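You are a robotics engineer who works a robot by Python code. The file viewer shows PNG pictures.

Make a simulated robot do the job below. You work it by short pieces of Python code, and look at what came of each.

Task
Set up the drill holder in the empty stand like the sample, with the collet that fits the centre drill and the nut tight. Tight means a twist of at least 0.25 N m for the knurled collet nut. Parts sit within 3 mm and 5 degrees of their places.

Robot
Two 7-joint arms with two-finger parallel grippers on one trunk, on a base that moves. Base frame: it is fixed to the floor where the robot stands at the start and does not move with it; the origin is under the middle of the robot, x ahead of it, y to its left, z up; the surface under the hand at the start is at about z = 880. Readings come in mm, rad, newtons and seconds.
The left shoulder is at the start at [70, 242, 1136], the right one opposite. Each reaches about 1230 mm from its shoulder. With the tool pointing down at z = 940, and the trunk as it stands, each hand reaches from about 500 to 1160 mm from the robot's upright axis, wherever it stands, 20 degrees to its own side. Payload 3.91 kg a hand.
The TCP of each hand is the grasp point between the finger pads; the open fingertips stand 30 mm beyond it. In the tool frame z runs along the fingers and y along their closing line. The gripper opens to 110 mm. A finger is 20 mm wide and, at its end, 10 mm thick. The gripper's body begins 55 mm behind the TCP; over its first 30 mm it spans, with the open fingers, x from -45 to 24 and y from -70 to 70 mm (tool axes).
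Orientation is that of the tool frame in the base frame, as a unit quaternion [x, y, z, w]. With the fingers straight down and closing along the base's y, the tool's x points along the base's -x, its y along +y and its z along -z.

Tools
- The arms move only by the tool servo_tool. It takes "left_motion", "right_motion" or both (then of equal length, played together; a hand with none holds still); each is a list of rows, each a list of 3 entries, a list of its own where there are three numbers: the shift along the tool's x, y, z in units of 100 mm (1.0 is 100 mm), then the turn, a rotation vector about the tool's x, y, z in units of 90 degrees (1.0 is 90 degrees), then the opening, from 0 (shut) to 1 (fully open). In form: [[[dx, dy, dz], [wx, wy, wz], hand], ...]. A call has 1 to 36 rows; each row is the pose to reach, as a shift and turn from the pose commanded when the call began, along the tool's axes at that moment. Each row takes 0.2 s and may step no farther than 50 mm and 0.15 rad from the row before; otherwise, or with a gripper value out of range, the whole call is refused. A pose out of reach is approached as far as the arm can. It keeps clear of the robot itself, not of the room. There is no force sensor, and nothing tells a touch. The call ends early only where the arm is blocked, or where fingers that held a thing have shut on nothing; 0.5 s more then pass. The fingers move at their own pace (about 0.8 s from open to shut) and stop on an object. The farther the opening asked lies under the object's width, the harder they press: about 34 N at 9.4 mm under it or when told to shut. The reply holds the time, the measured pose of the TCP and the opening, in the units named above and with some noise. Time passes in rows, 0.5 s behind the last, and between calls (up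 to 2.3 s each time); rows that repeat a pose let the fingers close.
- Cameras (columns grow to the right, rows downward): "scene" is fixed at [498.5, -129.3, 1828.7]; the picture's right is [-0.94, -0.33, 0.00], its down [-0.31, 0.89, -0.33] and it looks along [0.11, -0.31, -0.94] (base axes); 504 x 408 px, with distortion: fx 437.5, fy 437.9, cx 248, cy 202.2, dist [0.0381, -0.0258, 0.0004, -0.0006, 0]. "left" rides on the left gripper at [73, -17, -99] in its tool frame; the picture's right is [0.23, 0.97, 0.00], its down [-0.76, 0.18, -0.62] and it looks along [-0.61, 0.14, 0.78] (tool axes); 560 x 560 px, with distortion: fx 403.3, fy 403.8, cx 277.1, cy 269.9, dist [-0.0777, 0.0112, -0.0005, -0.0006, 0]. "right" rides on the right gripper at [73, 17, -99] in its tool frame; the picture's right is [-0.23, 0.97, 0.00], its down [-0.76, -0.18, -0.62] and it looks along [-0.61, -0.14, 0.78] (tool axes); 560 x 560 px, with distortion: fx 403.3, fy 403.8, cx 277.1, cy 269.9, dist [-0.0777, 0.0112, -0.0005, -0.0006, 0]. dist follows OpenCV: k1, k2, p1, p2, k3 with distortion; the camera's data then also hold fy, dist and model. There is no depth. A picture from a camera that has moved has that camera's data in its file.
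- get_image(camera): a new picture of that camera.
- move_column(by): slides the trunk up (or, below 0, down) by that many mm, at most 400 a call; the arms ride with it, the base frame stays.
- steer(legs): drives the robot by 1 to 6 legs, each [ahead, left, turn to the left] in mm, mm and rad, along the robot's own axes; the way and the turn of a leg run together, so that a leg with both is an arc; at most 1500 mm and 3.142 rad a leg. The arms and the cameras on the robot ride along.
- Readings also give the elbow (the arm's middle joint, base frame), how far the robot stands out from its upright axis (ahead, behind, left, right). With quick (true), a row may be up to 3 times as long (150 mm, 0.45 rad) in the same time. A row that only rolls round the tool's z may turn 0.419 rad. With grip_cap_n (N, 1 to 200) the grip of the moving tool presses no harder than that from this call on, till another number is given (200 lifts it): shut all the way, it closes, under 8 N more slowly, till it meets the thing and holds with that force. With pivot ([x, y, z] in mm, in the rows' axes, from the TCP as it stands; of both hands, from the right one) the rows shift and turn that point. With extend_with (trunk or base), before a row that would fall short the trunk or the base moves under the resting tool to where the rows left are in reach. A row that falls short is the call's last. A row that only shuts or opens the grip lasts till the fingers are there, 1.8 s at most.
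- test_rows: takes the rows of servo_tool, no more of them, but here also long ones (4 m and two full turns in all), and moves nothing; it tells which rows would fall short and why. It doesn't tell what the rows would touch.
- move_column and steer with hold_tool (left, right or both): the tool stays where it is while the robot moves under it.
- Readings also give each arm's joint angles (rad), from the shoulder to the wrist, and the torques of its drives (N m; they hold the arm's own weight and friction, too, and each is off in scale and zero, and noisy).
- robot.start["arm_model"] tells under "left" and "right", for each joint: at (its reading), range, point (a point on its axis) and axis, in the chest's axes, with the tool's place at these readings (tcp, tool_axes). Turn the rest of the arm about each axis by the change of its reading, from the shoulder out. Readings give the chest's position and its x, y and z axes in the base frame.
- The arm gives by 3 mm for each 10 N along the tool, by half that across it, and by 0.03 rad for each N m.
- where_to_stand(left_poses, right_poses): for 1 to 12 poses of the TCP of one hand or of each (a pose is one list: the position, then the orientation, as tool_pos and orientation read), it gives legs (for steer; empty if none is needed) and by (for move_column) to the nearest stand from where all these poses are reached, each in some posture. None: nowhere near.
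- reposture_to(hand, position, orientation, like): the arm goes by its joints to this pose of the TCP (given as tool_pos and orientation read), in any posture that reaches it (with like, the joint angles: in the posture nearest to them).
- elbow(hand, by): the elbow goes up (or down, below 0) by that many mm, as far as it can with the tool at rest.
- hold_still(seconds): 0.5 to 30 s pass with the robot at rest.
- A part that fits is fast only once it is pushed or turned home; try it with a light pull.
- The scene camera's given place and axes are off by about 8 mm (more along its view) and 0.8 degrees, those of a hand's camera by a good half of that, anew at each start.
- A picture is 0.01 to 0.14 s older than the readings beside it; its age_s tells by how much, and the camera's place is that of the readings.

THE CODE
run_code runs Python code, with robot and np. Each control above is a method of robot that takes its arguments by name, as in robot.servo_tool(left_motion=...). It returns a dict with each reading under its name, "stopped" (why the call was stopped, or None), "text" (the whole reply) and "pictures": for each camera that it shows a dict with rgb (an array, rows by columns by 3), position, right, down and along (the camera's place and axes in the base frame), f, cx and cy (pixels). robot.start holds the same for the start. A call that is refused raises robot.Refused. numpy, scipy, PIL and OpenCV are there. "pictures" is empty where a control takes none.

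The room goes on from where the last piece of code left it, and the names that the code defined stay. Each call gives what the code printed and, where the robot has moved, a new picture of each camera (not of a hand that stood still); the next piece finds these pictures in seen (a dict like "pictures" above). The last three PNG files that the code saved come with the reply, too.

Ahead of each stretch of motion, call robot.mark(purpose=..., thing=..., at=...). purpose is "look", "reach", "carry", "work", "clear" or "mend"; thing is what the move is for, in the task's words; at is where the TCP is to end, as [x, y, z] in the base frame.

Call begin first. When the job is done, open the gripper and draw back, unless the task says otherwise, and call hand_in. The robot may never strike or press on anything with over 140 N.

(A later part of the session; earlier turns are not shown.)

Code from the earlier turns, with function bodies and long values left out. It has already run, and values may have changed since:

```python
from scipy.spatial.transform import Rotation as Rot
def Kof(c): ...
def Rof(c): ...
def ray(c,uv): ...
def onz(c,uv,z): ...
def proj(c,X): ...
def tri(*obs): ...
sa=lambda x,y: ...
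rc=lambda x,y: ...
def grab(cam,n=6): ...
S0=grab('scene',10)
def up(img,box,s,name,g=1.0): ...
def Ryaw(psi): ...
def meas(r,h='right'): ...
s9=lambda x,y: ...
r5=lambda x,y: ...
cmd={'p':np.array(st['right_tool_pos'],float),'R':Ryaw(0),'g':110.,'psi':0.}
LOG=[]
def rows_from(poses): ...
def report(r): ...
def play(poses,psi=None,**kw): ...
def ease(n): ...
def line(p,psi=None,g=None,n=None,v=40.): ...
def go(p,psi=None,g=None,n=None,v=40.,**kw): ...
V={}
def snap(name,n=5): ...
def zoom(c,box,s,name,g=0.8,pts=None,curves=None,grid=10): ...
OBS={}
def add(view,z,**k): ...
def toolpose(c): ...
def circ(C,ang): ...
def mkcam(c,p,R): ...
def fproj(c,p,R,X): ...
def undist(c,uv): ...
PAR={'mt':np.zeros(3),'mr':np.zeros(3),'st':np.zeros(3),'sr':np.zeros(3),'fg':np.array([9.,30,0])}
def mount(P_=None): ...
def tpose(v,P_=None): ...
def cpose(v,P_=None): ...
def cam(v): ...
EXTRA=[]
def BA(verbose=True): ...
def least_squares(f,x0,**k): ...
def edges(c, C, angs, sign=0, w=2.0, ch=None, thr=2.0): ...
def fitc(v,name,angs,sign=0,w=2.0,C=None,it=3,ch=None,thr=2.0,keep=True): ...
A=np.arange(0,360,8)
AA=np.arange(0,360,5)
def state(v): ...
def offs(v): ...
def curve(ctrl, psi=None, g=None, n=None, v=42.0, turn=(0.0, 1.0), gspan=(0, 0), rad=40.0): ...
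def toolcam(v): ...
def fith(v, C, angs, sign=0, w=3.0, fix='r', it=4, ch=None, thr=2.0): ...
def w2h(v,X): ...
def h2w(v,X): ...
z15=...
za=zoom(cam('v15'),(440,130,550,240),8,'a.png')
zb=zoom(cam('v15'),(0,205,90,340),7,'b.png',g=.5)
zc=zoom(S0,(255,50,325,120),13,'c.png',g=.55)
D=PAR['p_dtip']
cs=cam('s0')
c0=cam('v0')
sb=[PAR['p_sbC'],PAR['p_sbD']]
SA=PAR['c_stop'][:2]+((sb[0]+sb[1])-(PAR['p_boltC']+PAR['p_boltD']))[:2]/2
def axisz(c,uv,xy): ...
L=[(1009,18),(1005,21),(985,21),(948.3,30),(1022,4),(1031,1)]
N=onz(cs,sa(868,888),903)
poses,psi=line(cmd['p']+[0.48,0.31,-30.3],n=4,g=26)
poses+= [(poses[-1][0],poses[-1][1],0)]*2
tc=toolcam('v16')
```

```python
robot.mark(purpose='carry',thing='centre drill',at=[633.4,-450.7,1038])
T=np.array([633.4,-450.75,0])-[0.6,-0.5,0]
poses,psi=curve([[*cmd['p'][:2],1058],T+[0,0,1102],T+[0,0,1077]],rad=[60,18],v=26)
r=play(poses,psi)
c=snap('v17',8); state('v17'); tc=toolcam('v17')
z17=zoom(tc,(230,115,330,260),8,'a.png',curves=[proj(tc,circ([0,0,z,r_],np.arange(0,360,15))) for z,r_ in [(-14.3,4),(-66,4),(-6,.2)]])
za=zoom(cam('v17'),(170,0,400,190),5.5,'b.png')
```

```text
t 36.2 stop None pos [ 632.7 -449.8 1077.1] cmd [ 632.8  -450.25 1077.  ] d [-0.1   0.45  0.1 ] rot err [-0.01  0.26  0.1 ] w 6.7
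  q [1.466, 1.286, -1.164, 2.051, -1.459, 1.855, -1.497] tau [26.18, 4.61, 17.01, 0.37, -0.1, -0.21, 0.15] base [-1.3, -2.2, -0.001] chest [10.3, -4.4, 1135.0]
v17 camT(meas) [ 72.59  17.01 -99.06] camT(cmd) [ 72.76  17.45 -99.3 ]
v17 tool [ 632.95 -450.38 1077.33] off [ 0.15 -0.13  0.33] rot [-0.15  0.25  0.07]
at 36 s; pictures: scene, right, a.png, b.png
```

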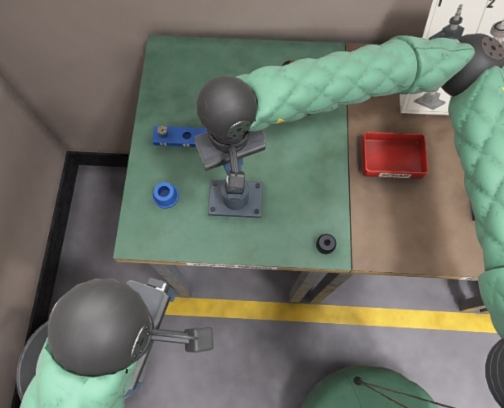

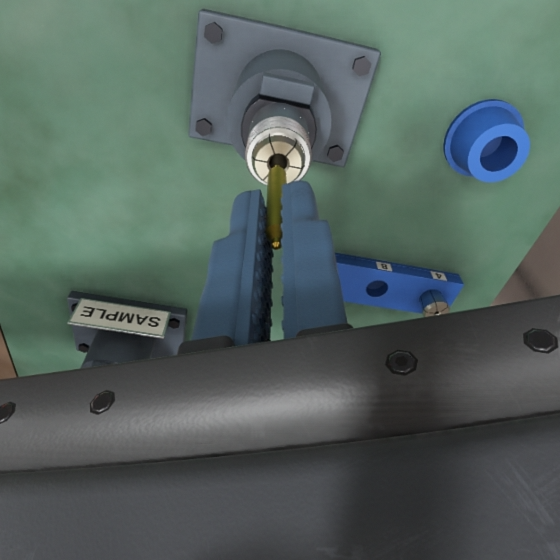

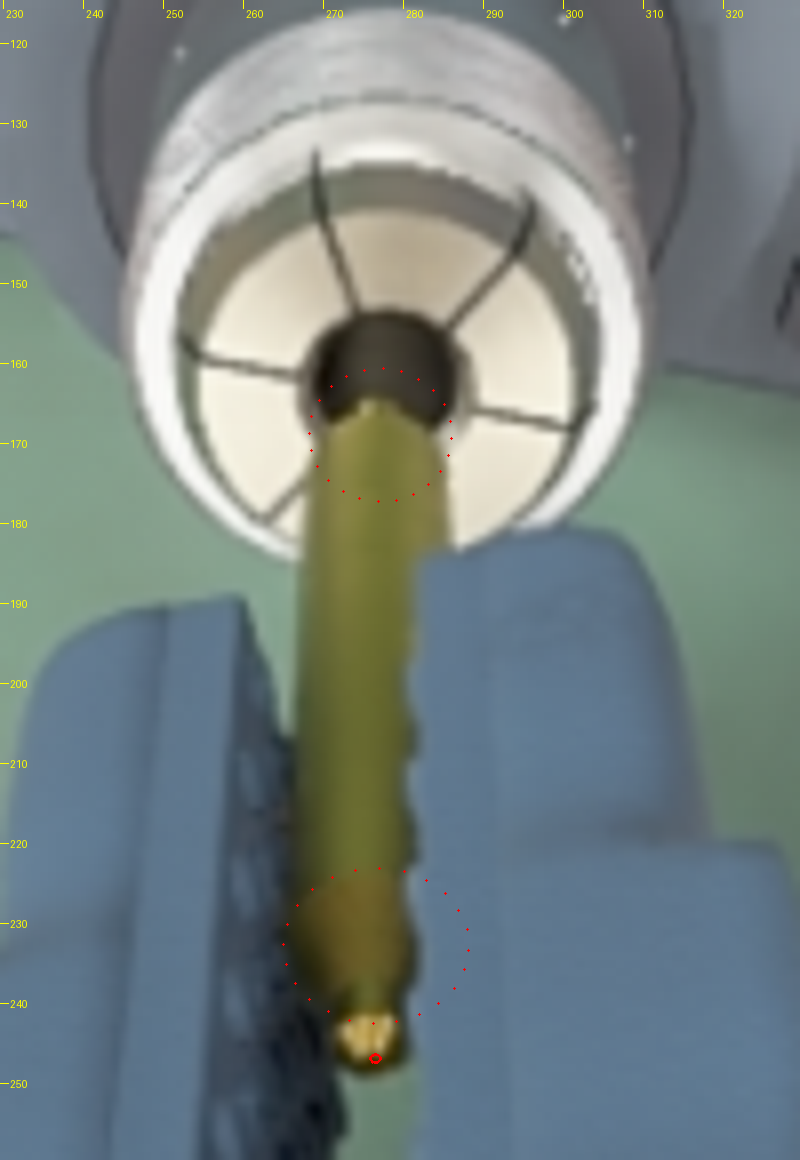

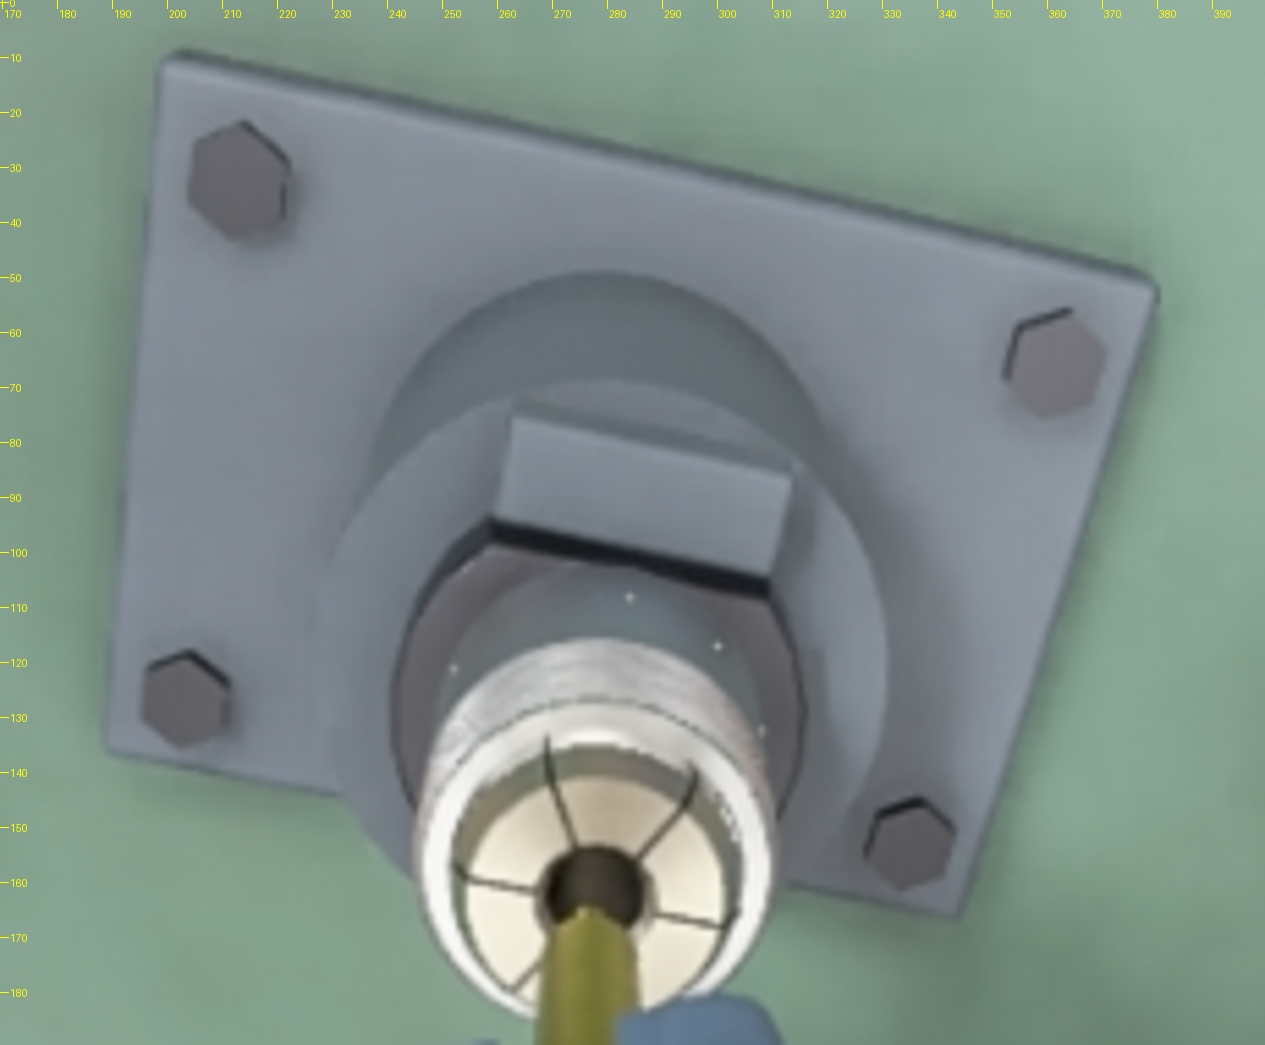

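```python
add('v17',za,plB=(161,58),plD=(1163,287),plA=(103,751),plC=(961,918),boltB=(238,181),boltD=(1057,364),boltA=(185,701),boltC=(911,846),Bom=(514,415),Bop=(794,478),Bip=(770,577),Bim=(493,514))
fitc('v17','stop',list(range(20,70,4))+list(range(105,170,4)),-1,C=np.array(PAR['c_stop']),thr=1,w=2)
fitc('v17','cuptop',A,0,C=PAR['c_cuptop'],w=2,thr=1,ch=[0,0,1])
fitc('v17','Ktop',np.arange(10,280,8),-1,C=[633.4,-450.75,1003.3,10.86])
EXTRA.append(lambda Q:np.r_[(Q['c_Ktop'][:2]-Q['c_H_in'][:2])/0.3,(Q['c_Ktop'][3]-Q['c_c8top'][3])/0.03])
BA(False); K=PAR['c_Ktop']; print(K,w2h('v17',K),tpose('v17')[0])
top,bot=h2w('v17',[0,-.1,-10]),h2w('v17',[0,-.1,-61]); print(top,bot)
d=K[:3]-(top+2*bot)/3; print(d); assert np.abs(d[:2]).max()<1.6
p0=cmd['p']+[d[0],d[1],0]
r=play([(p0+[0,0,-s],cmd['R'],0) for s in (2,7,12,17,20)])
c=snap('v18'); o,e=state('v18'); tc=toolcam('v18')
z18=zoom(tc,(230,115,330,260),8,'a.png',curves=[proj(tc,circ([0,0,z,r_],np.arange(0,360,15))) for z,r_ in [(-14.3,4),(-6,.2)]])
```

```text
v17 stop [ 633.39 -451.26  948.32   29.91] n 29 / 30 rms 0.047
v17 cuptop [ 787.61 -408.24  908.42   22.07] n 45 / 45 rms 0.065
v17 Ktop [ 633.25 -451.21 1003.3    10.79] n 32 / 34 rms 0.049
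cost 112.11178610011706 big {('v1', 'Bip'): [-0.7, 0.8], ('v12', 'Bip'): [0.5, -0.8], ('v1', 1, -1): [0.6, -1.5], ('v0', -1, -1): [-0.1, 1.0], ('v2', -1, -1): [-0.2, 1.0], ('v10', -1, -1): [-0.1, 1.1]}
[ 633.4  -450.88 1002.62   10.84] [  1.1    0.02 -74.48] [ 633.01 -449.83 1077.09]
[ 632.89 -449.93 1067.09] [ 632.66 -450.08 1016.1 ]
[  0.67  -0.85 -30.48]
t 37.4 stop None pos [ 634.7 -450.7 1059.2] cmd [ 633.47 -451.1  1057.  ] d [1.23 0.4  2.2 ] rot err [-0.01  0.26  0.2 ] w 6.7
  q [1.438, 1.295, -1.173, 2.056, -1.482, 1.826, -1.506] tau [26.25, 5.61, 17.18, 0.74, -0.11, -0.27, 0.11] base [-1.3, -2.2, -0.001] chest [10.1, -4.2, 1135.0]
v18 camT(meas) [ 73.38  16.02 -96.25] camT(cmd) [ 72.68  17.3  -98.6 ]
v18 tool [ 633.66 -451.18 1056.54] off [ 0.2  -0.08 -0.46] rot [-0.06  0.23  0.14]
at 37 s; pictures: scene, right, a.png
```

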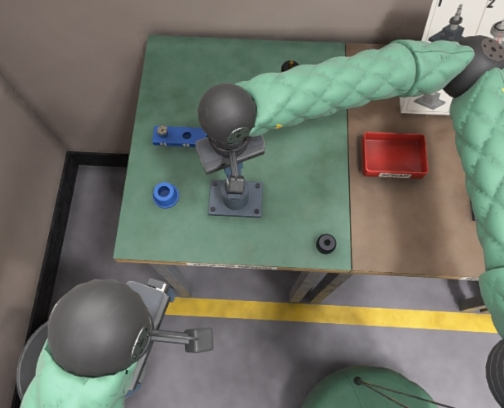

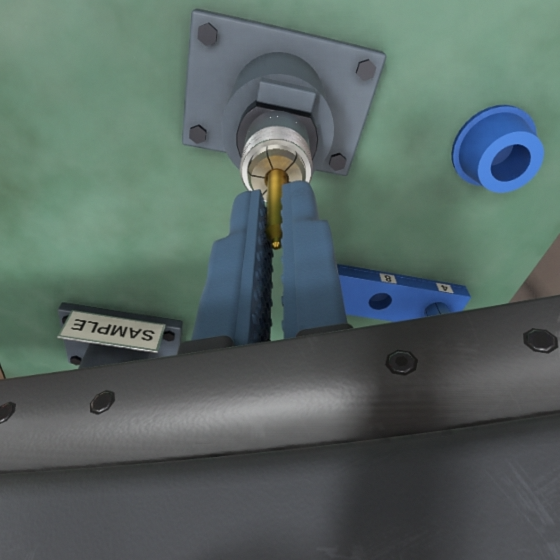

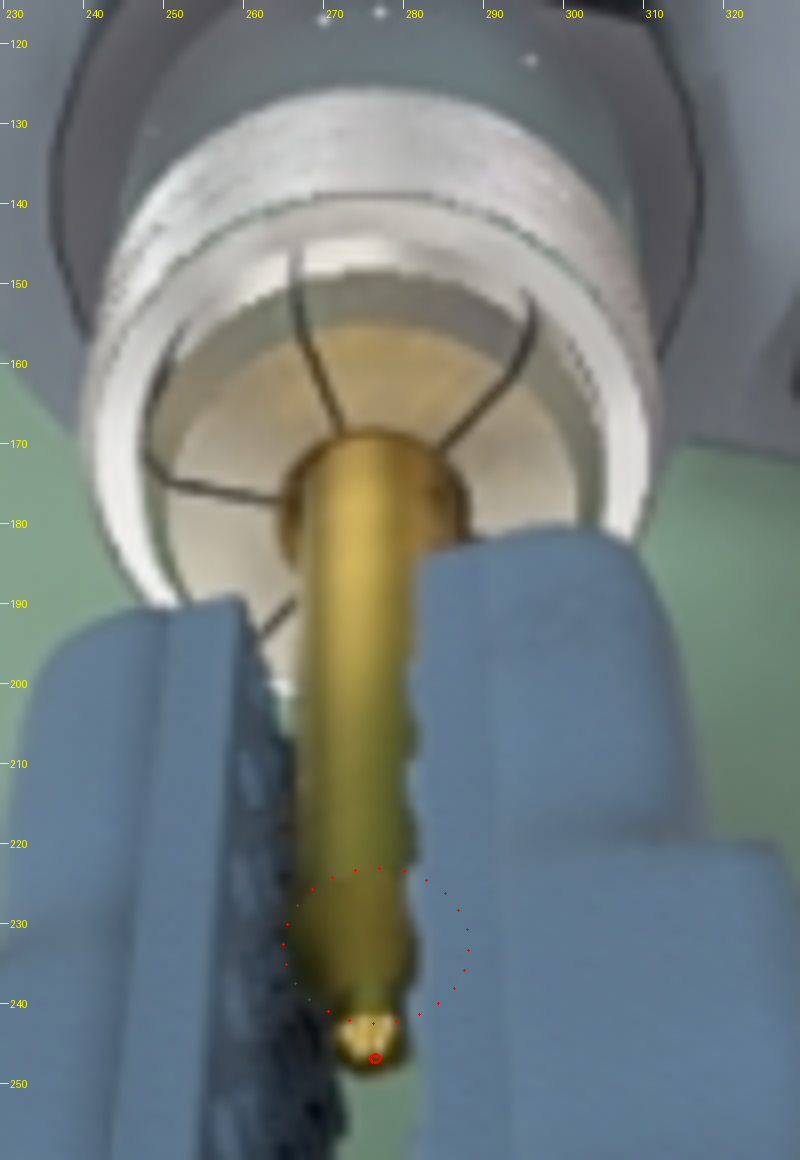

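```python
p0=cmd['p'].copy()
r=play([(p0+[0,0,-s],cmd['R'],0) for s in (4,10,15,18,19.5)])
c=snap('v19'); o,e=state('v19'); tc=toolcam('v19')
z19=zoom(tc,(230,115,330,260),8,'a.png',curves=[proj(tc,circ([0,0,z,r_],np.arange(0,360,15))) for z,r_ in [(-14.3,4),(-6,.2)]])
print(r['text'])
```

```text
t 38.8 stop None pos [ 632.6 -450.9 1037.3] cmd [ 633.47 -451.1  1037.5 ] d [-0.87  0.2  -0.2 ] rot err [-0.01  0.26  0.2 ] w 6.7
  q [1.412, 1.304, -1.183, 2.065, -1.503, 1.796, -1.511] tau [25.24, 6.32, 17.28, 0.49, 0.08, -0.23, 0.08] base [-1.3, -2.2, -0.001] chest [10.1, -4.1, 1135.0]
v19 camT(meas) [ 71.95  17.41 -99.46] camT(cmd) [ 72.44  16.97 -99.4 ]
v19 tool [ 633.78 -451.61 1037.93] off [ 0.31 -0.51  0.43] rot [-0.11  0.16  0.21]
time: 38.8
left_tool_pos: [631.5, -115.4, 1209.4]
left_orientation: [-0.001, 1.0, 0.002, 0.0]
left_gripper_width: 110.1
left_joint angles: [1.752, 0.288, -1.253, 1.798, 1.827, -1.883, 1.58]
left_joint torques: [32.66, 0.83, 13.19, -2.92, -0.19, 0.68, 0.0]
left_elbow: [589.6, 363.9, 1241.8]
right_tool_pos: [632.6, -450.9, 1037.3]
right_orientation: [0.421, 0.907, -0.001, -0.002]
right_gripper_width: 6.7
right_joint angles: [1.412, 1.304, -1.183, 2.065, -1.503, 1.796, -1.511]
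right_joint torques: [25.24, 6.32, 17.28, 0.49, 0.08, -0.23, 0.08]
right_elbow: [244.0, -754.9, 1123.2]
right joints allow a turn about the tool's z of: [4.538, -1.396]
trunk travel left (down, up): [-579.0, 361.0]
robot x, y, heading: [-1.3, -2.2, -0.001]
stands out: [704.0, 270.0, 436.0, 849.0]
chest position: [10.1, -4.1, 1135.0]
chest axes: [[1.0, 0.0, -0.0089], [0.0, 1.0, 0.0039], [0.0089, -0.0039, 1.0]]
at 39 s; pictures: scene, right, a.png
```

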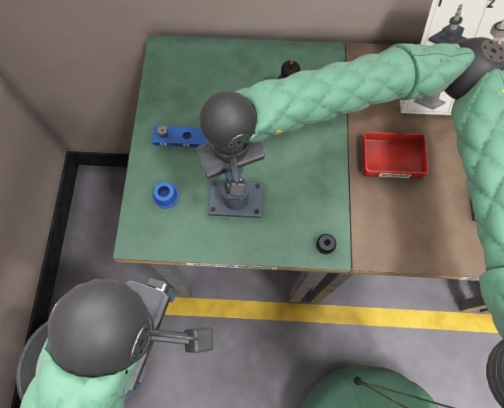

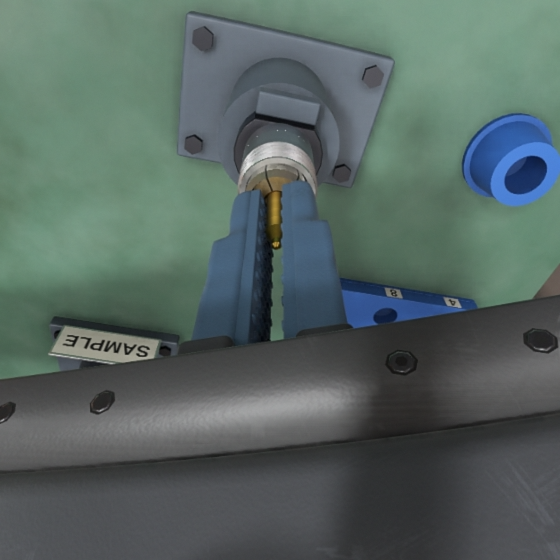

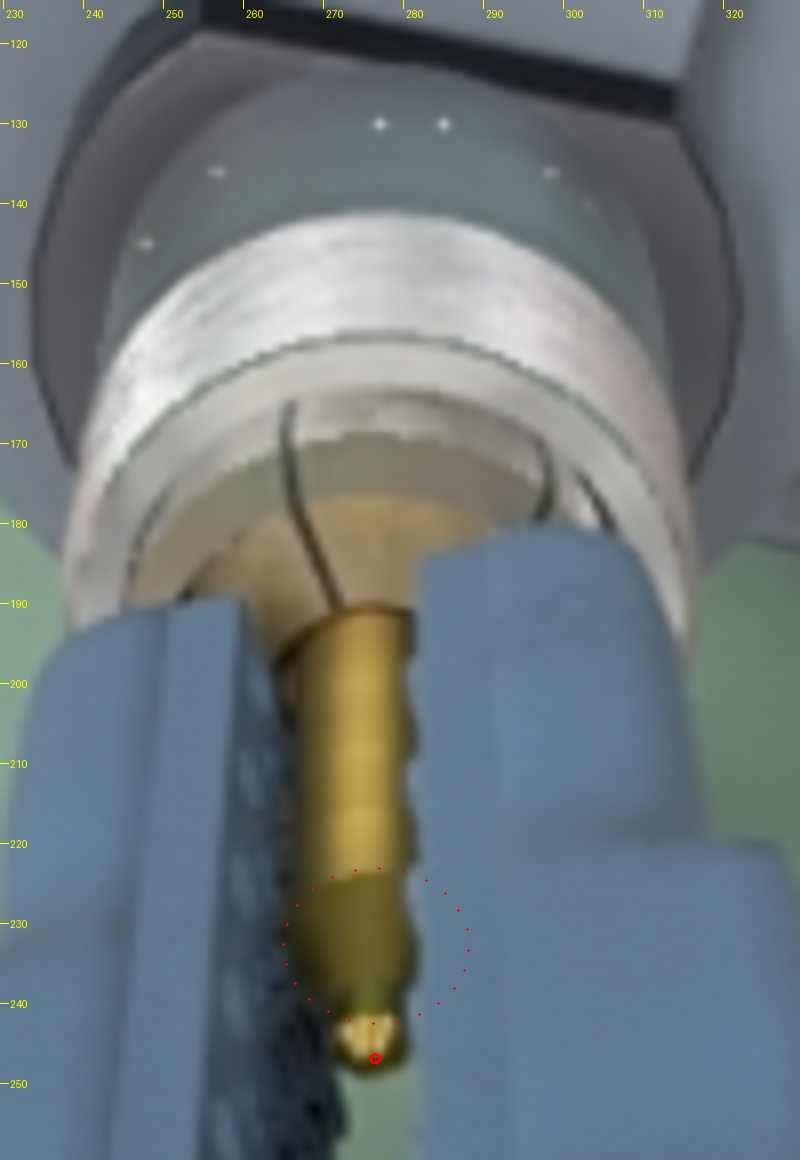

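```python
N=np.array([409.8,-412.2,903])
tr=robot.test_rows(right_motion=rows_from([([633.5,-451,1080],Ryaw(-50),66),([410,-412,1000],Ryaw(-5),66),([410,-412,912],Ryaw(-5),66),([410,-412,1070],Ryaw(5),66),([633.5,-451,1090],Ryaw(22),66),([633.5,-451,1025],Ryaw(22),66),([633.5,-451,1020],Ryaw(-140),66)])); print(tr['text'])
assert 'every row' in tr['text']
robot.mark(purpose='clear',thing='centre drill',at=[633.5,-451,1075])
r=play([(cmd['p'],cmd['R'],30)])
c=snap('v20'); state('v20'); tc=toolcam('v20')
z20=zoom(tc,(230,115,330,260),7,'b.png',curves=[proj(tc,circ([0,0,z,r_],np.arange(0,360,15))) for z,r_ in [(-14.3,4),(-6,.2)]])
if r['right_gripper_width']>25:
    robot.mark(purpose='reach',thing='knurled collet nut',at=[409.8,-412.2,913.5])
    T=np.array([N[0],N[1],0])-[0,0,0.3]
    poses,psi=curve([[*cmd['p'][:2],1096],T+[0,0,1050],T+[0,0,950]],psi=-5,g=66,turn=(0.15,0.9),rad=[24,60],v=44)
    print(np.array([p[0] for p in poses]))
    r=play(poses,psi)
    c=snap('v21'); state('v21')
    z21=zoom(cam('v21'),(190,90,370,260),6.5,'a.png',g=.55,curves=[proj(cam('v21'),circ([*N[:2],z,r_],AA)) for z,r_ in [(903,18),(903,7),(899,21),(879,21)]])
```

```text
right hand would fall short: row 2, 3, 4 (row 2: joint 4 at its end (1 is at the shoulder); short by 14.0 mm and 0.035 rad; another posture of the arm reaches the last pose; with extend_with the robot looks for a place from which the rows are in reach)
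Traceback (most recent call last):
  File "code41", line 4, in <module>
    assert 'every row' in tr['text']
           ^^^^^^^^^^^^^^^^^^^^^^^^^
AssertionError
at 39 s; pictures: scene
```

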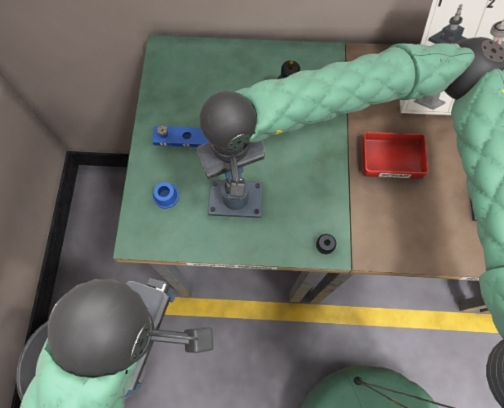

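```python
dz=170
tr=robot.test_rows(right_motion=rows_from([([633.5,-451,1037],Ryaw(-50),66),([440,-417,1010-dz],Ryaw(-8),66),([410,-412,955-dz],Ryaw(-5),66),([410,-412,912-dz],Ryaw(-5),66),([410,-412,945-dz],Ryaw(-5),66),([520,-430,1070-dz],Ryaw(5),66),([633.5,-451,1090-dz],Ryaw(22),66),([633.5,-451,1025-dz],Ryaw(22),66),([633.5,-451,1020-dz],Ryaw(-140),66)])); print(tr['text'])
assert 'every row' in tr['text']
robot.mark(purpose='clear',thing='centre drill',at=[633.5,-451,1207])
r=play([(cmd['p'],cmd['R'],66)])
c=snap('v20'); state('v20'); tc=toolcam('v20')
z20=zoom(tc,(230,115,330,260),7,'b.png',curves=[proj(tc,circ([0,0,z,r_],np.arange(0,360,15))) for z,r_ in [(-14.3,4),(-6,.2)]])
if r['right_gripper_width']>40:
    r=robot.move_column(by=dz); cmd['p']=cmd['p']+[0,0,dz]; LOG.append((dict(cmd),r)); report(r); print(r['text'])
    c=snap('v21'); state('v21'); V['s21']=grab('scene',8)
```

```text
every row is in reach
t 39.8 stop None pos [ 632.8 -450.6 1037.4] cmd [ 633.47 -451.1  1037.5 ] d [-0.67  0.5  -0.1 ] rot err [ 0.21 -0.1   0.2 ] w 66.2
  q [1.41, 1.306, -1.182, 2.066, -1.504, 1.789, -1.511] tau [25.34, 5.89, 16.83, 0.78, 0.0, -0.12, 0.08] base [-1.3, -2.2, -0.001] chest [10.1, -4.1, 1135.0]
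v20 camT(meas) [  71.11   16.19 -100.22] camT(cmd) [  71.81   15.39 -100.3 ]
v20 tool [ 633.63 -452.61 1038.72] off [ 0.17 -1.51  1.22] rot [ 0.18 -0.23  0.21]
t 42.6 stop None pos [ 633.3 -451.1 1207.6] cmd [ 633.47 -451.1  1207.5 ] d [-0.17  0.    0.1 ] rot err [ 0.21 -0.1   0.2 ] w 66.2
  q [1.426, 1.309, -1.199, 2.07, -1.499, 1.784, -1.51] tau [25.66, 5.45, 17.25, 0.59, 0.06, -0.09, 0.12] base [-1.3, -2.2, -0.001] chest [11.9, -5.2, 1304.8]
time: 42.6
left_tool_pos: [632.3, -115.3, 1377.8]
left_orientation: [-0.001, 1.0, 0.002, 0.0]
left_gripper_width: 110.1
left_joint angles: [1.752, 0.288, -1.253, 1.799, 1.829, -1.881, 1.58]
left_joint torques: [32.87, -0.26, 13.17, -3.4, -0.19, 0.56, -0.07]
left_elbow: [589.2, 362.3, 1414.0]
right_tool_pos: [633.3, -451.1, 1207.6]
right_orientation: [0.421, 0.907, 0.002, 0.0]
right_gripper_width: 66.2
right_joint angles: [1.426, 1.309, -1.199, 2.07, -1.499, 1.784, -1.51]
right_joint torques: [25.66, 5.45, 17.25, 0.59, 0.06, -0.09, 0.12]
right_elbow: [242.7, -754.4, 1293.2]
trunk travel left (down, up): [-749.0, 191.0]
robot x, y, heading: [-1.3, -2.2, -0.001]
stands out: [705.0, 270.0, 437.0, 850.0]
chest position: [11.9, -5.2, 1304.8]
chest axes: [[1.0, 0.0, -0.0089], [0.0, 1.0, 0.0039], [0.0089, -0.0039, 1.0]]
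v21 camT(meas) [ 72.45  16.93 -98.72] camT(cmd) [ 72.44  16.19 -99.  ]
v21 tool [ 633.58 -451.7  1207.39] off [ 0.11 -0.6  -0.11] rot [ 0.15 -0.11  0.16]
at 43 s; pictures: scene, right, left, b.png
```

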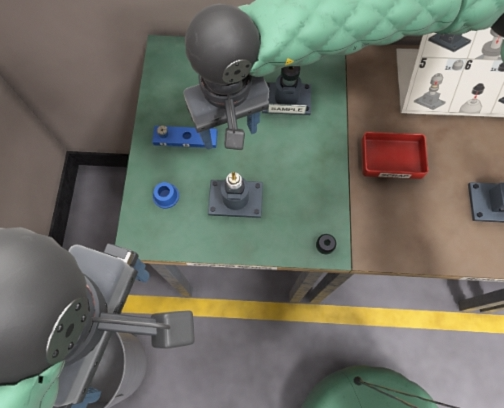

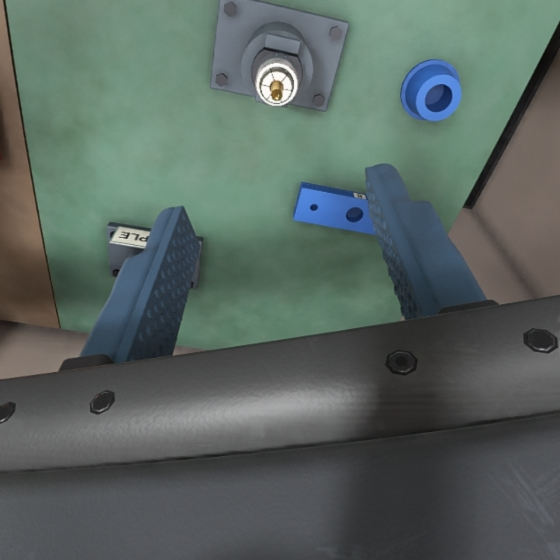

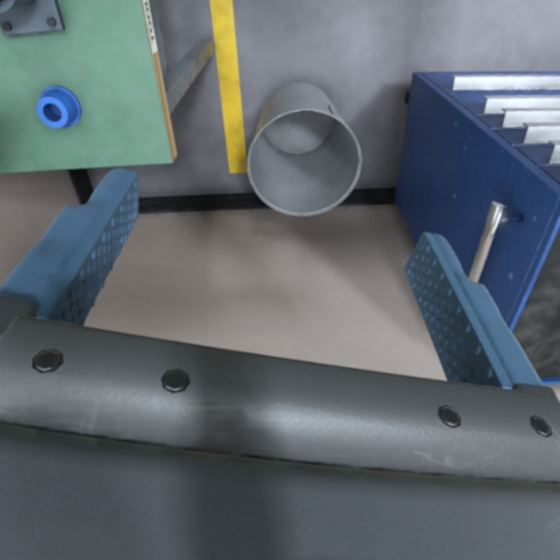

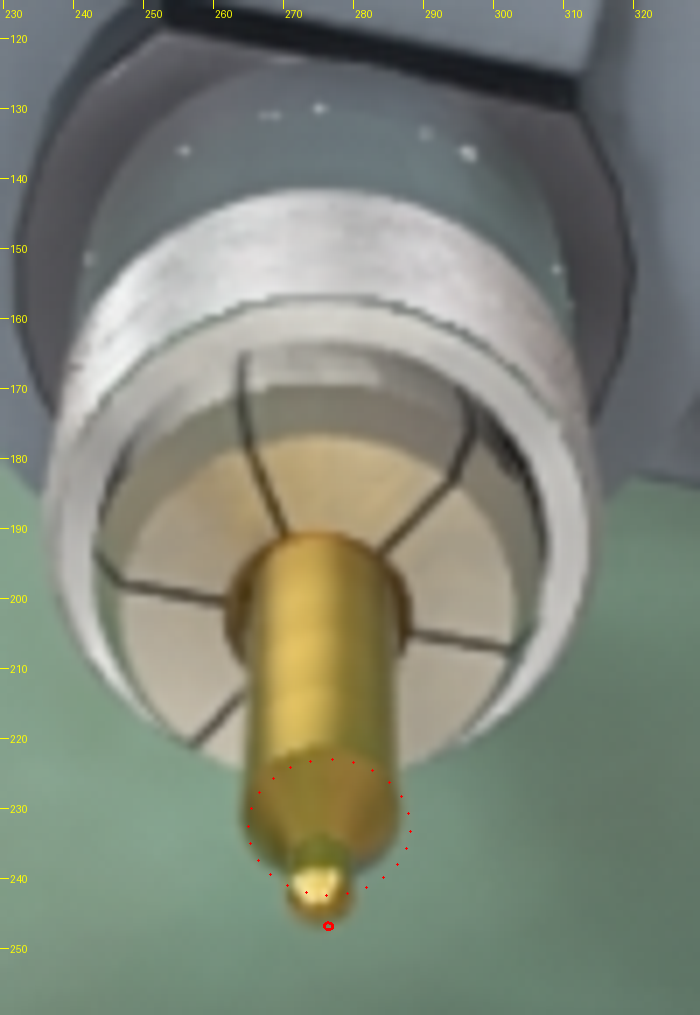

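```python
robot.mark(purpose='reach',thing='knurled collet nut',at=[409.8,-412.2,913.5])
T=np.array([N[0],N[1],0])-[0,-0.4,0.2]
poses,psi=curve([T+[0,0,948]],psi=-5,g=66,turn=(0.0,1.0),v=44)
tr=robot.test_rows(right_motion=rows_from(poses)); print(tr['text']); assert 'every row' in tr['text']
r=play(poses,psi)
c=snap('v22'); state('v22')
z22=zoom(cam('v22'),(190,90,370,260),6.5,'a.png',g=.55,curves=[proj(cam('v22'),circ([*N[:2],z,r_],AA)) for z,r_ in [(903,18),(903,7),(899,21),(879,21)]])
```

```text
every row is in reach
t 45.1 stop None pos [ 410.6 -411.9  949.5] cmd [ 409.8 -411.8  947.8] d [ 0.8 -0.1  1.7] rot err [-0.23  0.01  0.07] w 66.2
  q [0.984, 1.569, -1.435, 2.492, -1.95, 1.307, -2.079] tau [11.65, 19.19, 12.48, 6.75, 0.09, -0.14, 0.12] base [-1.3, -2.2, -0.001] chest [10.8, -4.9, 1305.4]
v22 camT(meas) [ 73.46  15.95 -98.38] camT(cmd) [  72.69   16.23 -100.  ]
v22 tool [ 410.24 -412.87  949.01] off [ 0.44 -1.07  1.21] rot [-0.21 -0.1   0.07]
at 45 s; pictures: scene, right, a.png
```

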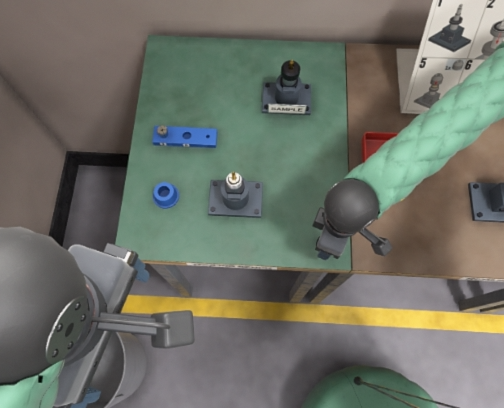

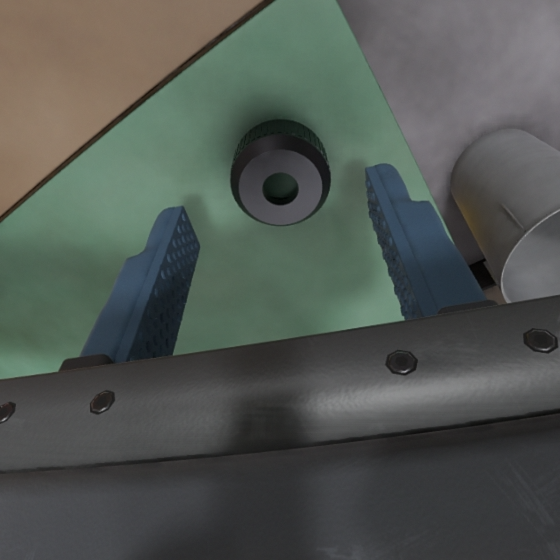

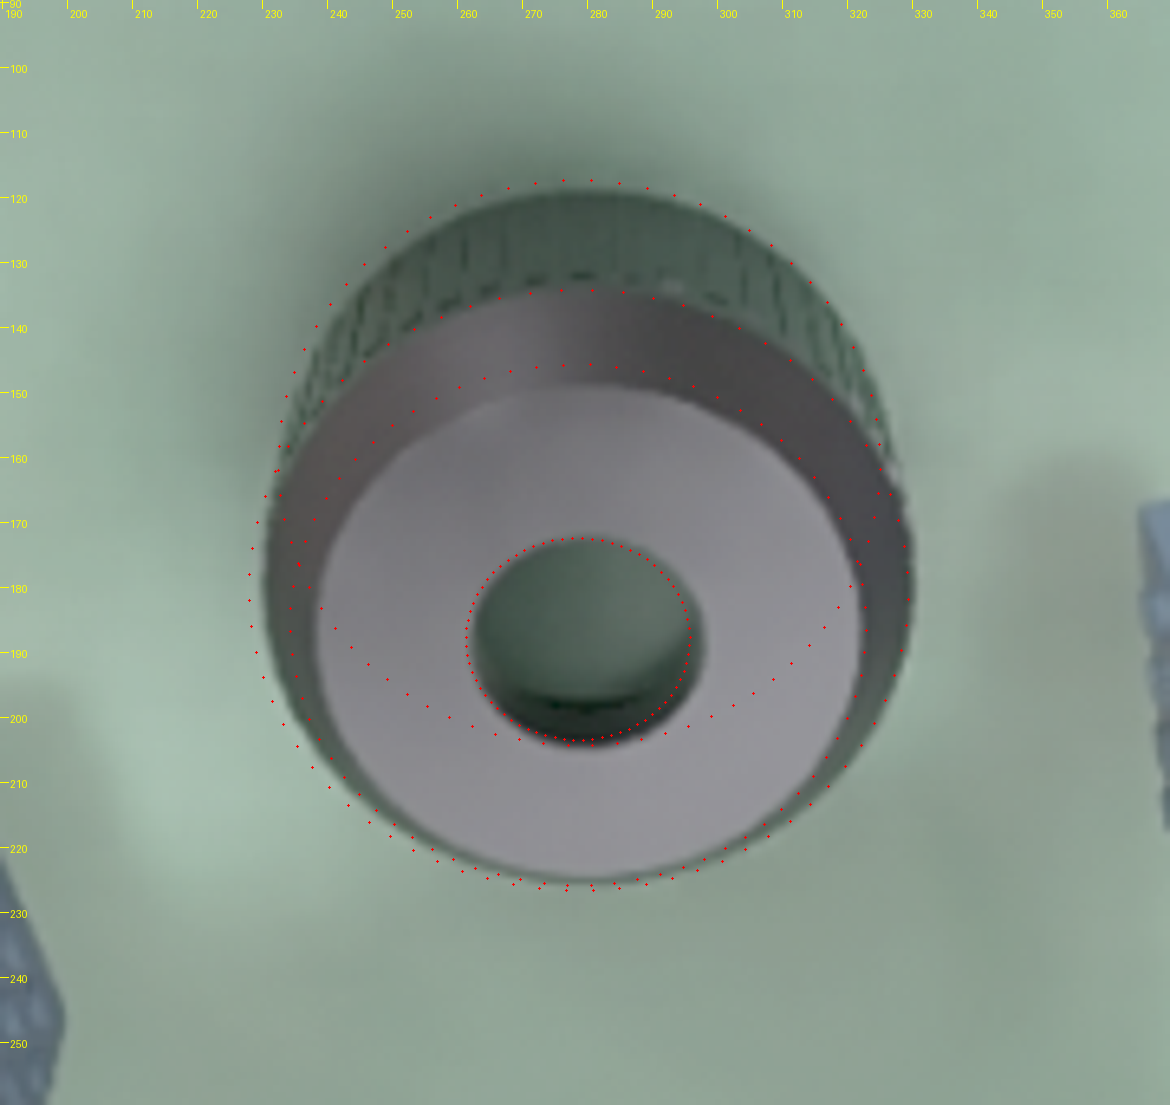

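```python
n1=fitc('v22','tmp',A,1,C=[410,-411.6,903,7.2],keep=False); n2=fitc('v22','tmp',A,-1,C=[410,-411.6,903,17.1],keep=False); n3=fitc('v22','tmp',np.arange(100,225,5),1,C=[410,-411.6,879.3,20.5],keep=False)
d=n2[:3]-h2w('v22',[0,0,-10]); print(d); assert np.abs(d[:2]).max()<2.5
robot.mark(purpose='reach',thing='knurled collet nut',at=[float(n2[0]),float(n2[1]),913])
poses,psi=line(cmd['p']+[d[0],d[1],-35.3],n=4,g=60)
poses+= [(poses[-1][0],poses[-1][1],0)]*2
r=play(poses,psi)
c=snap('v23'); state('v23'); tc=toolcam('v23')
n23=fith('v23',[0,0,-10.3,n2[3]],list(range(-60,60,6))+list(range(120,240,6)),-1); e=fith.last; m23=fith('v23',[*n23[:3],7.2],A,1,fix='z')
z23=zoom(tc,(190,120,370,300),6,'a.png',g=.55,curves=[e,fith.last])
```

```text
v22 tmp [ 410.21 -411.7   903.      7.37] n 45 / 45 rms 0.035
v22 tmp [ 410.21 -411.71  903.     16.96] n 45 / 45 rms 0.051
v22 tmp [ 410.4  -411.78  879.3    21.  ] n 25 / 25 rms 0.048
[ -0.05   1.19 -36.01]
t 47.5 stop None pos [ 409.1 -411.2  914. ] cmd [ 409.75 -410.61  912.5 ] d [-0.65 -0.59  1.5 ] rot err [ 0.1  -0.23  0.07] w 40.8
  q [0.932, 1.543, -1.466, 2.463, -2.021, 1.253, -2.063] tau [12.12, 19.82, 12.23, 7.48, 0.07, -0.09, 0.07] base [-1.3, -2.2, -0.001] chest [10.7, -5.0, 1305.4]
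v23 camT(meas) [ 73.79  16.5  -99.45] camT(cmd) [  74.79   15.55 -100.7 ]
v23 tool [ 408.19 -411.62  914.39] off [-1.56 -1.02  1.89] rot [ 0.2  -0.22 -0.05]
v23 hand circle [  1.15  -0.02 -10.89  16.96] n 14 / 40 rms 0.065
v23 hand circle [  1.19  -0.13 -10.89   7.41] n 44 / 45 rms 0.059
at 47 s; pictures: scene, right, a.png
```

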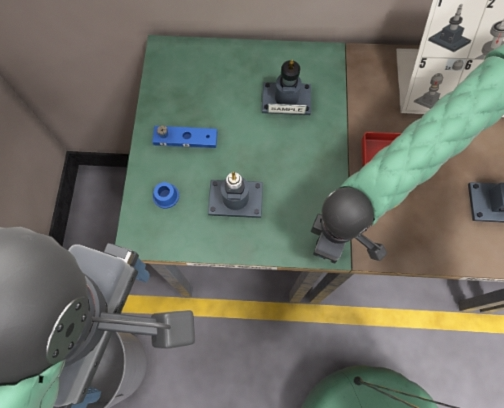

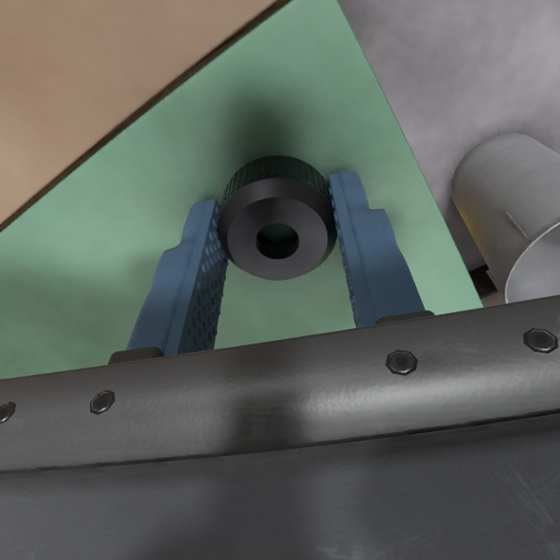

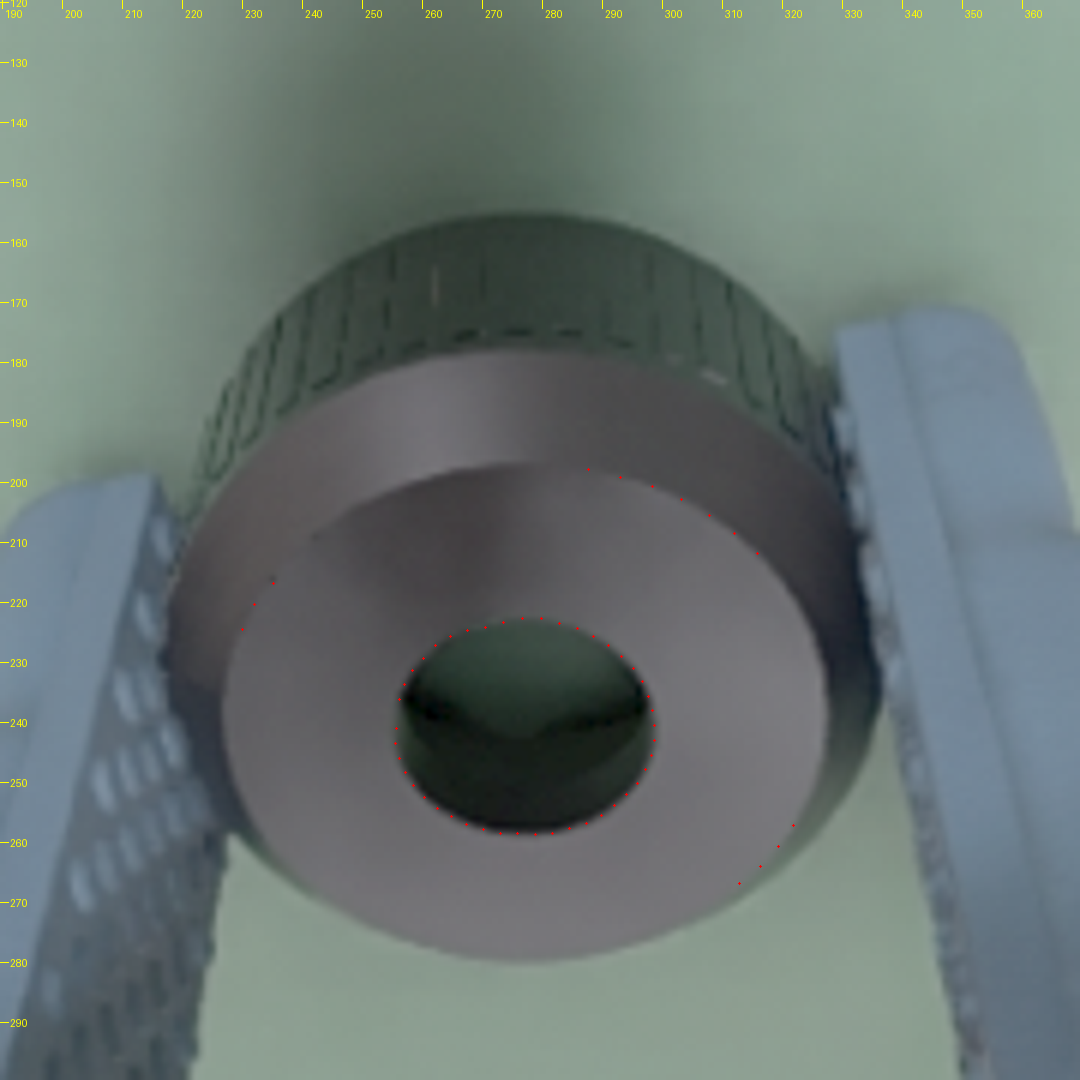

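```python
robot.mark(purpose='carry',thing='knurled collet nut',at=[632.3,-451.1,1031])
def Rz(a): return Rot.from_euler('z',a,degrees=True)
AX=np.array([633.38,-450.78,0]); noff=np.array([1.15,-0.1,0])
T=AX-Rz(22).apply(noff)-[0.1,-0.3,0]
poses,psi=curve([cmd['p']+[2,0,36],[520,-431,1092],T+[0,0,1096],T+[0,0,1042]],psi=22,turn=(0.05,0.8),rad=[20,55,16],v=26)
print(np.array([p[0] for p in poses]))
tr=robot.test_rows(right_motion=rows_from(poses)); print(tr['text']); assert 'every row' in tr['text']
```

```text
[[ 410.1  -410.61  918.67]
 [ 411.66 -410.72  937.11]
 [ 420.62 -412.28  959.9 ]
 [ 435.23 -415.03  979.62]
 [ 450.01 -417.81  999.22]
 [ 464.79 -420.6  1018.81]
 [ 479.57 -423.38 1038.41]
 [ 494.8  -426.24 1057.63]
 [ 512.96 -429.6  1073.96]
 [ 534.29 -433.46 1085.68]
 [ 557.67 -437.65 1092.26]
 [ 581.89 -441.93 1094.21]
 [ 606.2  -446.23 1095.07]
 [ 629.19 -450.29 1090.78]
 [ 632.18 -450.82 1066.7 ]
 [ 632.18 -450.82 1048.18]
 [ 632.18 -450.82 1042.  ]]
every row is in reach
at 47 s; pictures: scene
```

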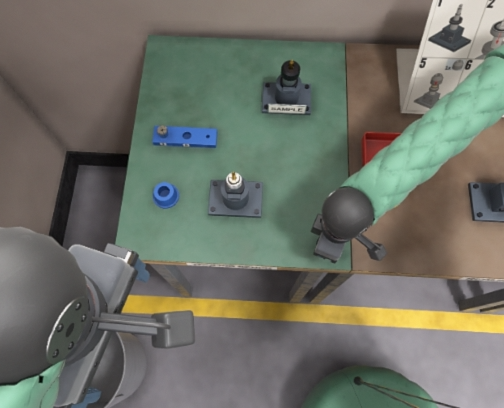

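```python
poses,psi=curve([cmd['p']+[2,0,36],[520,-431,1092],T+[0,0,1096],T+[0,0,1054]],psi=22,turn=(0.05,0.8),rad=[20,55,16],v=26)
r=play(poses,psi); print([l for l in r['text'].split('\n') if 'allow' in l])
c=snap('v24'); state('v24'); tc=toolcam('v24')
n24=fith('v24',n23,A,0); m24=fith('v24',[*n23[:3],7.4],A,0,fix='z')
z24=zoom(cam('v24'),(150,0,400,290),4.2,'a.png',g=.7,curves=[fith.last,proj(cam('v24'),circ(PAR['c_stop'],AA))])
```

```text
t 51.0 stop None pos [ 631.1 -450.8 1054.4] cmd [ 632.18 -450.82 1054.  ] d [-1.08  0.02  0.4 ] rot err [ 0.11  0.02 -0.1 ] w 40.8
  q [1.236, 1.326, -1.297, 2.084, -1.672, 1.562, -2.775] tau [24.85, 10.88, 17.44, 3.11, 0.01, -0.16, 0.09] base [-1.3, -2.2, -0.001] chest [12.3, -5.5, 1303.6]
["right joints allow a turn about the tool's z of: [5.76, -0.175]"]
v24 camT(meas) [ 71.    15.71 -99.1 ] camT(cmd) [ 72.    16.06 -99.5 ]
v24 tool [ 633.43 -451.2  1054.5 ] off [ 1.26 -0.39  0.5 ] rot [ 0.09  0.02 -0.04]
v24 hand circle [  0.69   0.02 -10.03  16.96] n 34 / 45 rms 0.059
v24 hand circle [  1.17  -0.16 -10.89   7.47] n 37 / 45 rms 0.066
at 51 s; pictures: scene, right, a.png
```

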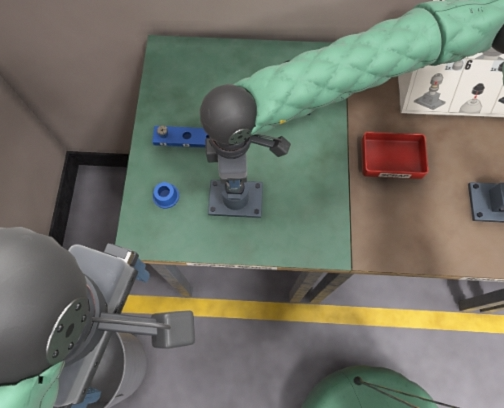

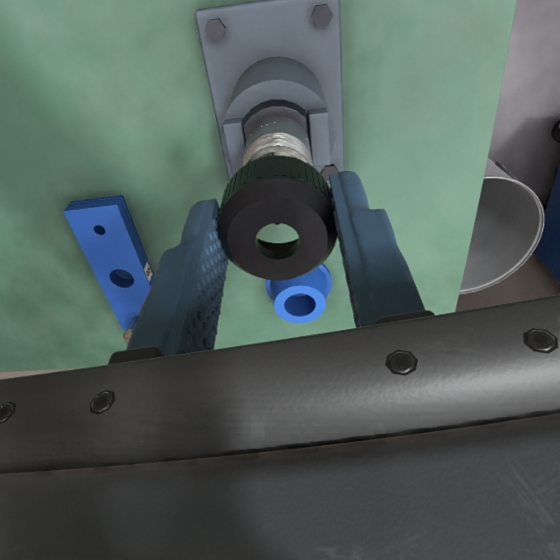

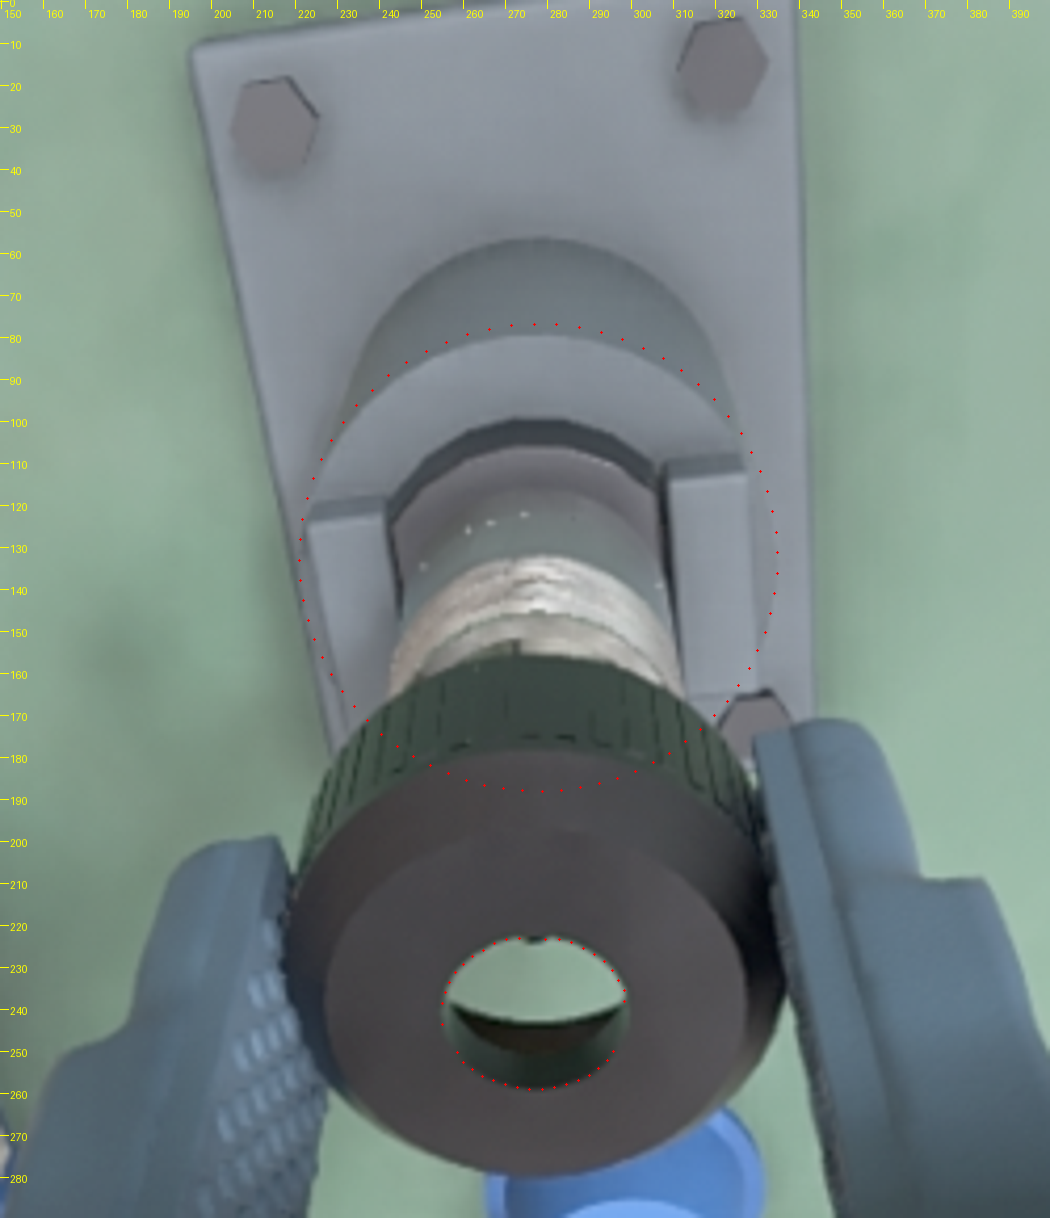

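```python
add('v24',z24,plA=(190,48),boltA=(274,129),boltB=(723,69),Aom=(307,521),Aim=(387,514),Bim=(669,479),Bom=(748,472))
fitc('v24','stop',list(range(140,265,4)),-1,C=np.array(PAR['c_stop'])+[1,0,0,0],thr=1,w=2)
fitc('v24','cuptop',np.arange(-60,100,6),0,C=np.array(PAR['c_cuptop'])+[1,0,0,0],w=2,thr=1,ch=[0,0,1])
za=zoom(cam('v24'),(55,185,165,300),8,'a.png',pts=proj(cam('v24'),[PAR['p_'+n] for n in ('rk1','rk2','rk2b','lab8')]))
BA(1); print(PAR['e_v24'],tpose('v24')[0],w2h('v24',PAR['c_H_in']),w2h('v24',PAR['c_stop']), h2w('v24',[1.1,-.1,-34.7]))
```

```text
v24 stop [ 634.26 -450.77  948.34   29.74] n 30 / 32 rms 0.063
v24 cuptop [ 788.37 -407.42  908.46   21.94] n 25 / 27 rms 0.069
mt [ 2.04  0.81 -3.55] +- [0.36 0.21 1.03]
mr [ 0.23 -0.14 -0.19] +- [0.06 0.07 0.09]
st [-3.52 -5.22 -5.32] +- [3.15 2.85 3.21]
sr [-0.38 -0.19 -0.79] +- [0.19 0.2  0.13]
fg [ 9.75 30.34  0.84] +- [0.14 0.93 0.15]
c_H_in [ 633.41 -450.76  996.96   12.77] +- [0.32 0.37 1.27 0.06]
c_Ktop [ 633.45 -450.8  1002.71   10.84] +- [0.33 0.43 1.37 0.05]
c_c8ring [ 794.11 -561.24  913.61   12.48] +- [0.45 0.48 1.19 0.09]
c_c8top [ 794.12 -561.25  916.66   10.84] +- [0.45 0.48 1.19 0.05]
c_cupbase [ 787.25 -407.38  883.28   25.99] +- [0.5  0.37 1.34 0.12]
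c_cuptop [ 787.4  -407.45  908.71   22.02] +- [0.47 0.35 1.22 0.08]
c_h_in0 [ 787.3  -407.45  981.05   12.77] +- [0.56 0.35 1.25 0.06]
c_h_out0 [ 787.3  -407.48  981.06   14.97] +- [0.56 0.35 1.25 0.11]
c_hole [ 633.46 -450.69  947.4    12.77] +- [0.3  0.31 1.13 0.05]
c_stop [ 633.47 -450.68  948.45   29.94] +- [0.29 0.31 1.13 0.07]
cost 119.9598981750233 big {('v1', 'Bip'): [-0.8, 0.8], ('v12', 'Bip'): [0.5, -0.9], ('v9', 'Bim'): [-0.3, -0.8], ('v1', 1, -1): [0.6, -1.5], ('v0', -1, -1): [-0.1, 1.1], ('v2', -1, -1): [-0.2, 1.1], ('v10', -1, -1): [-0.2, 1.1]}
[-0.89 -0.04  0.77 -0.    0.08 -0.01] [ 632.55 -451.24 1055.27] [  1.04   0.   -58.31] [   1.17   -0.05 -106.82] [ 633.54 -450.87 1020.57]
at 51 s; pictures: a.png
```

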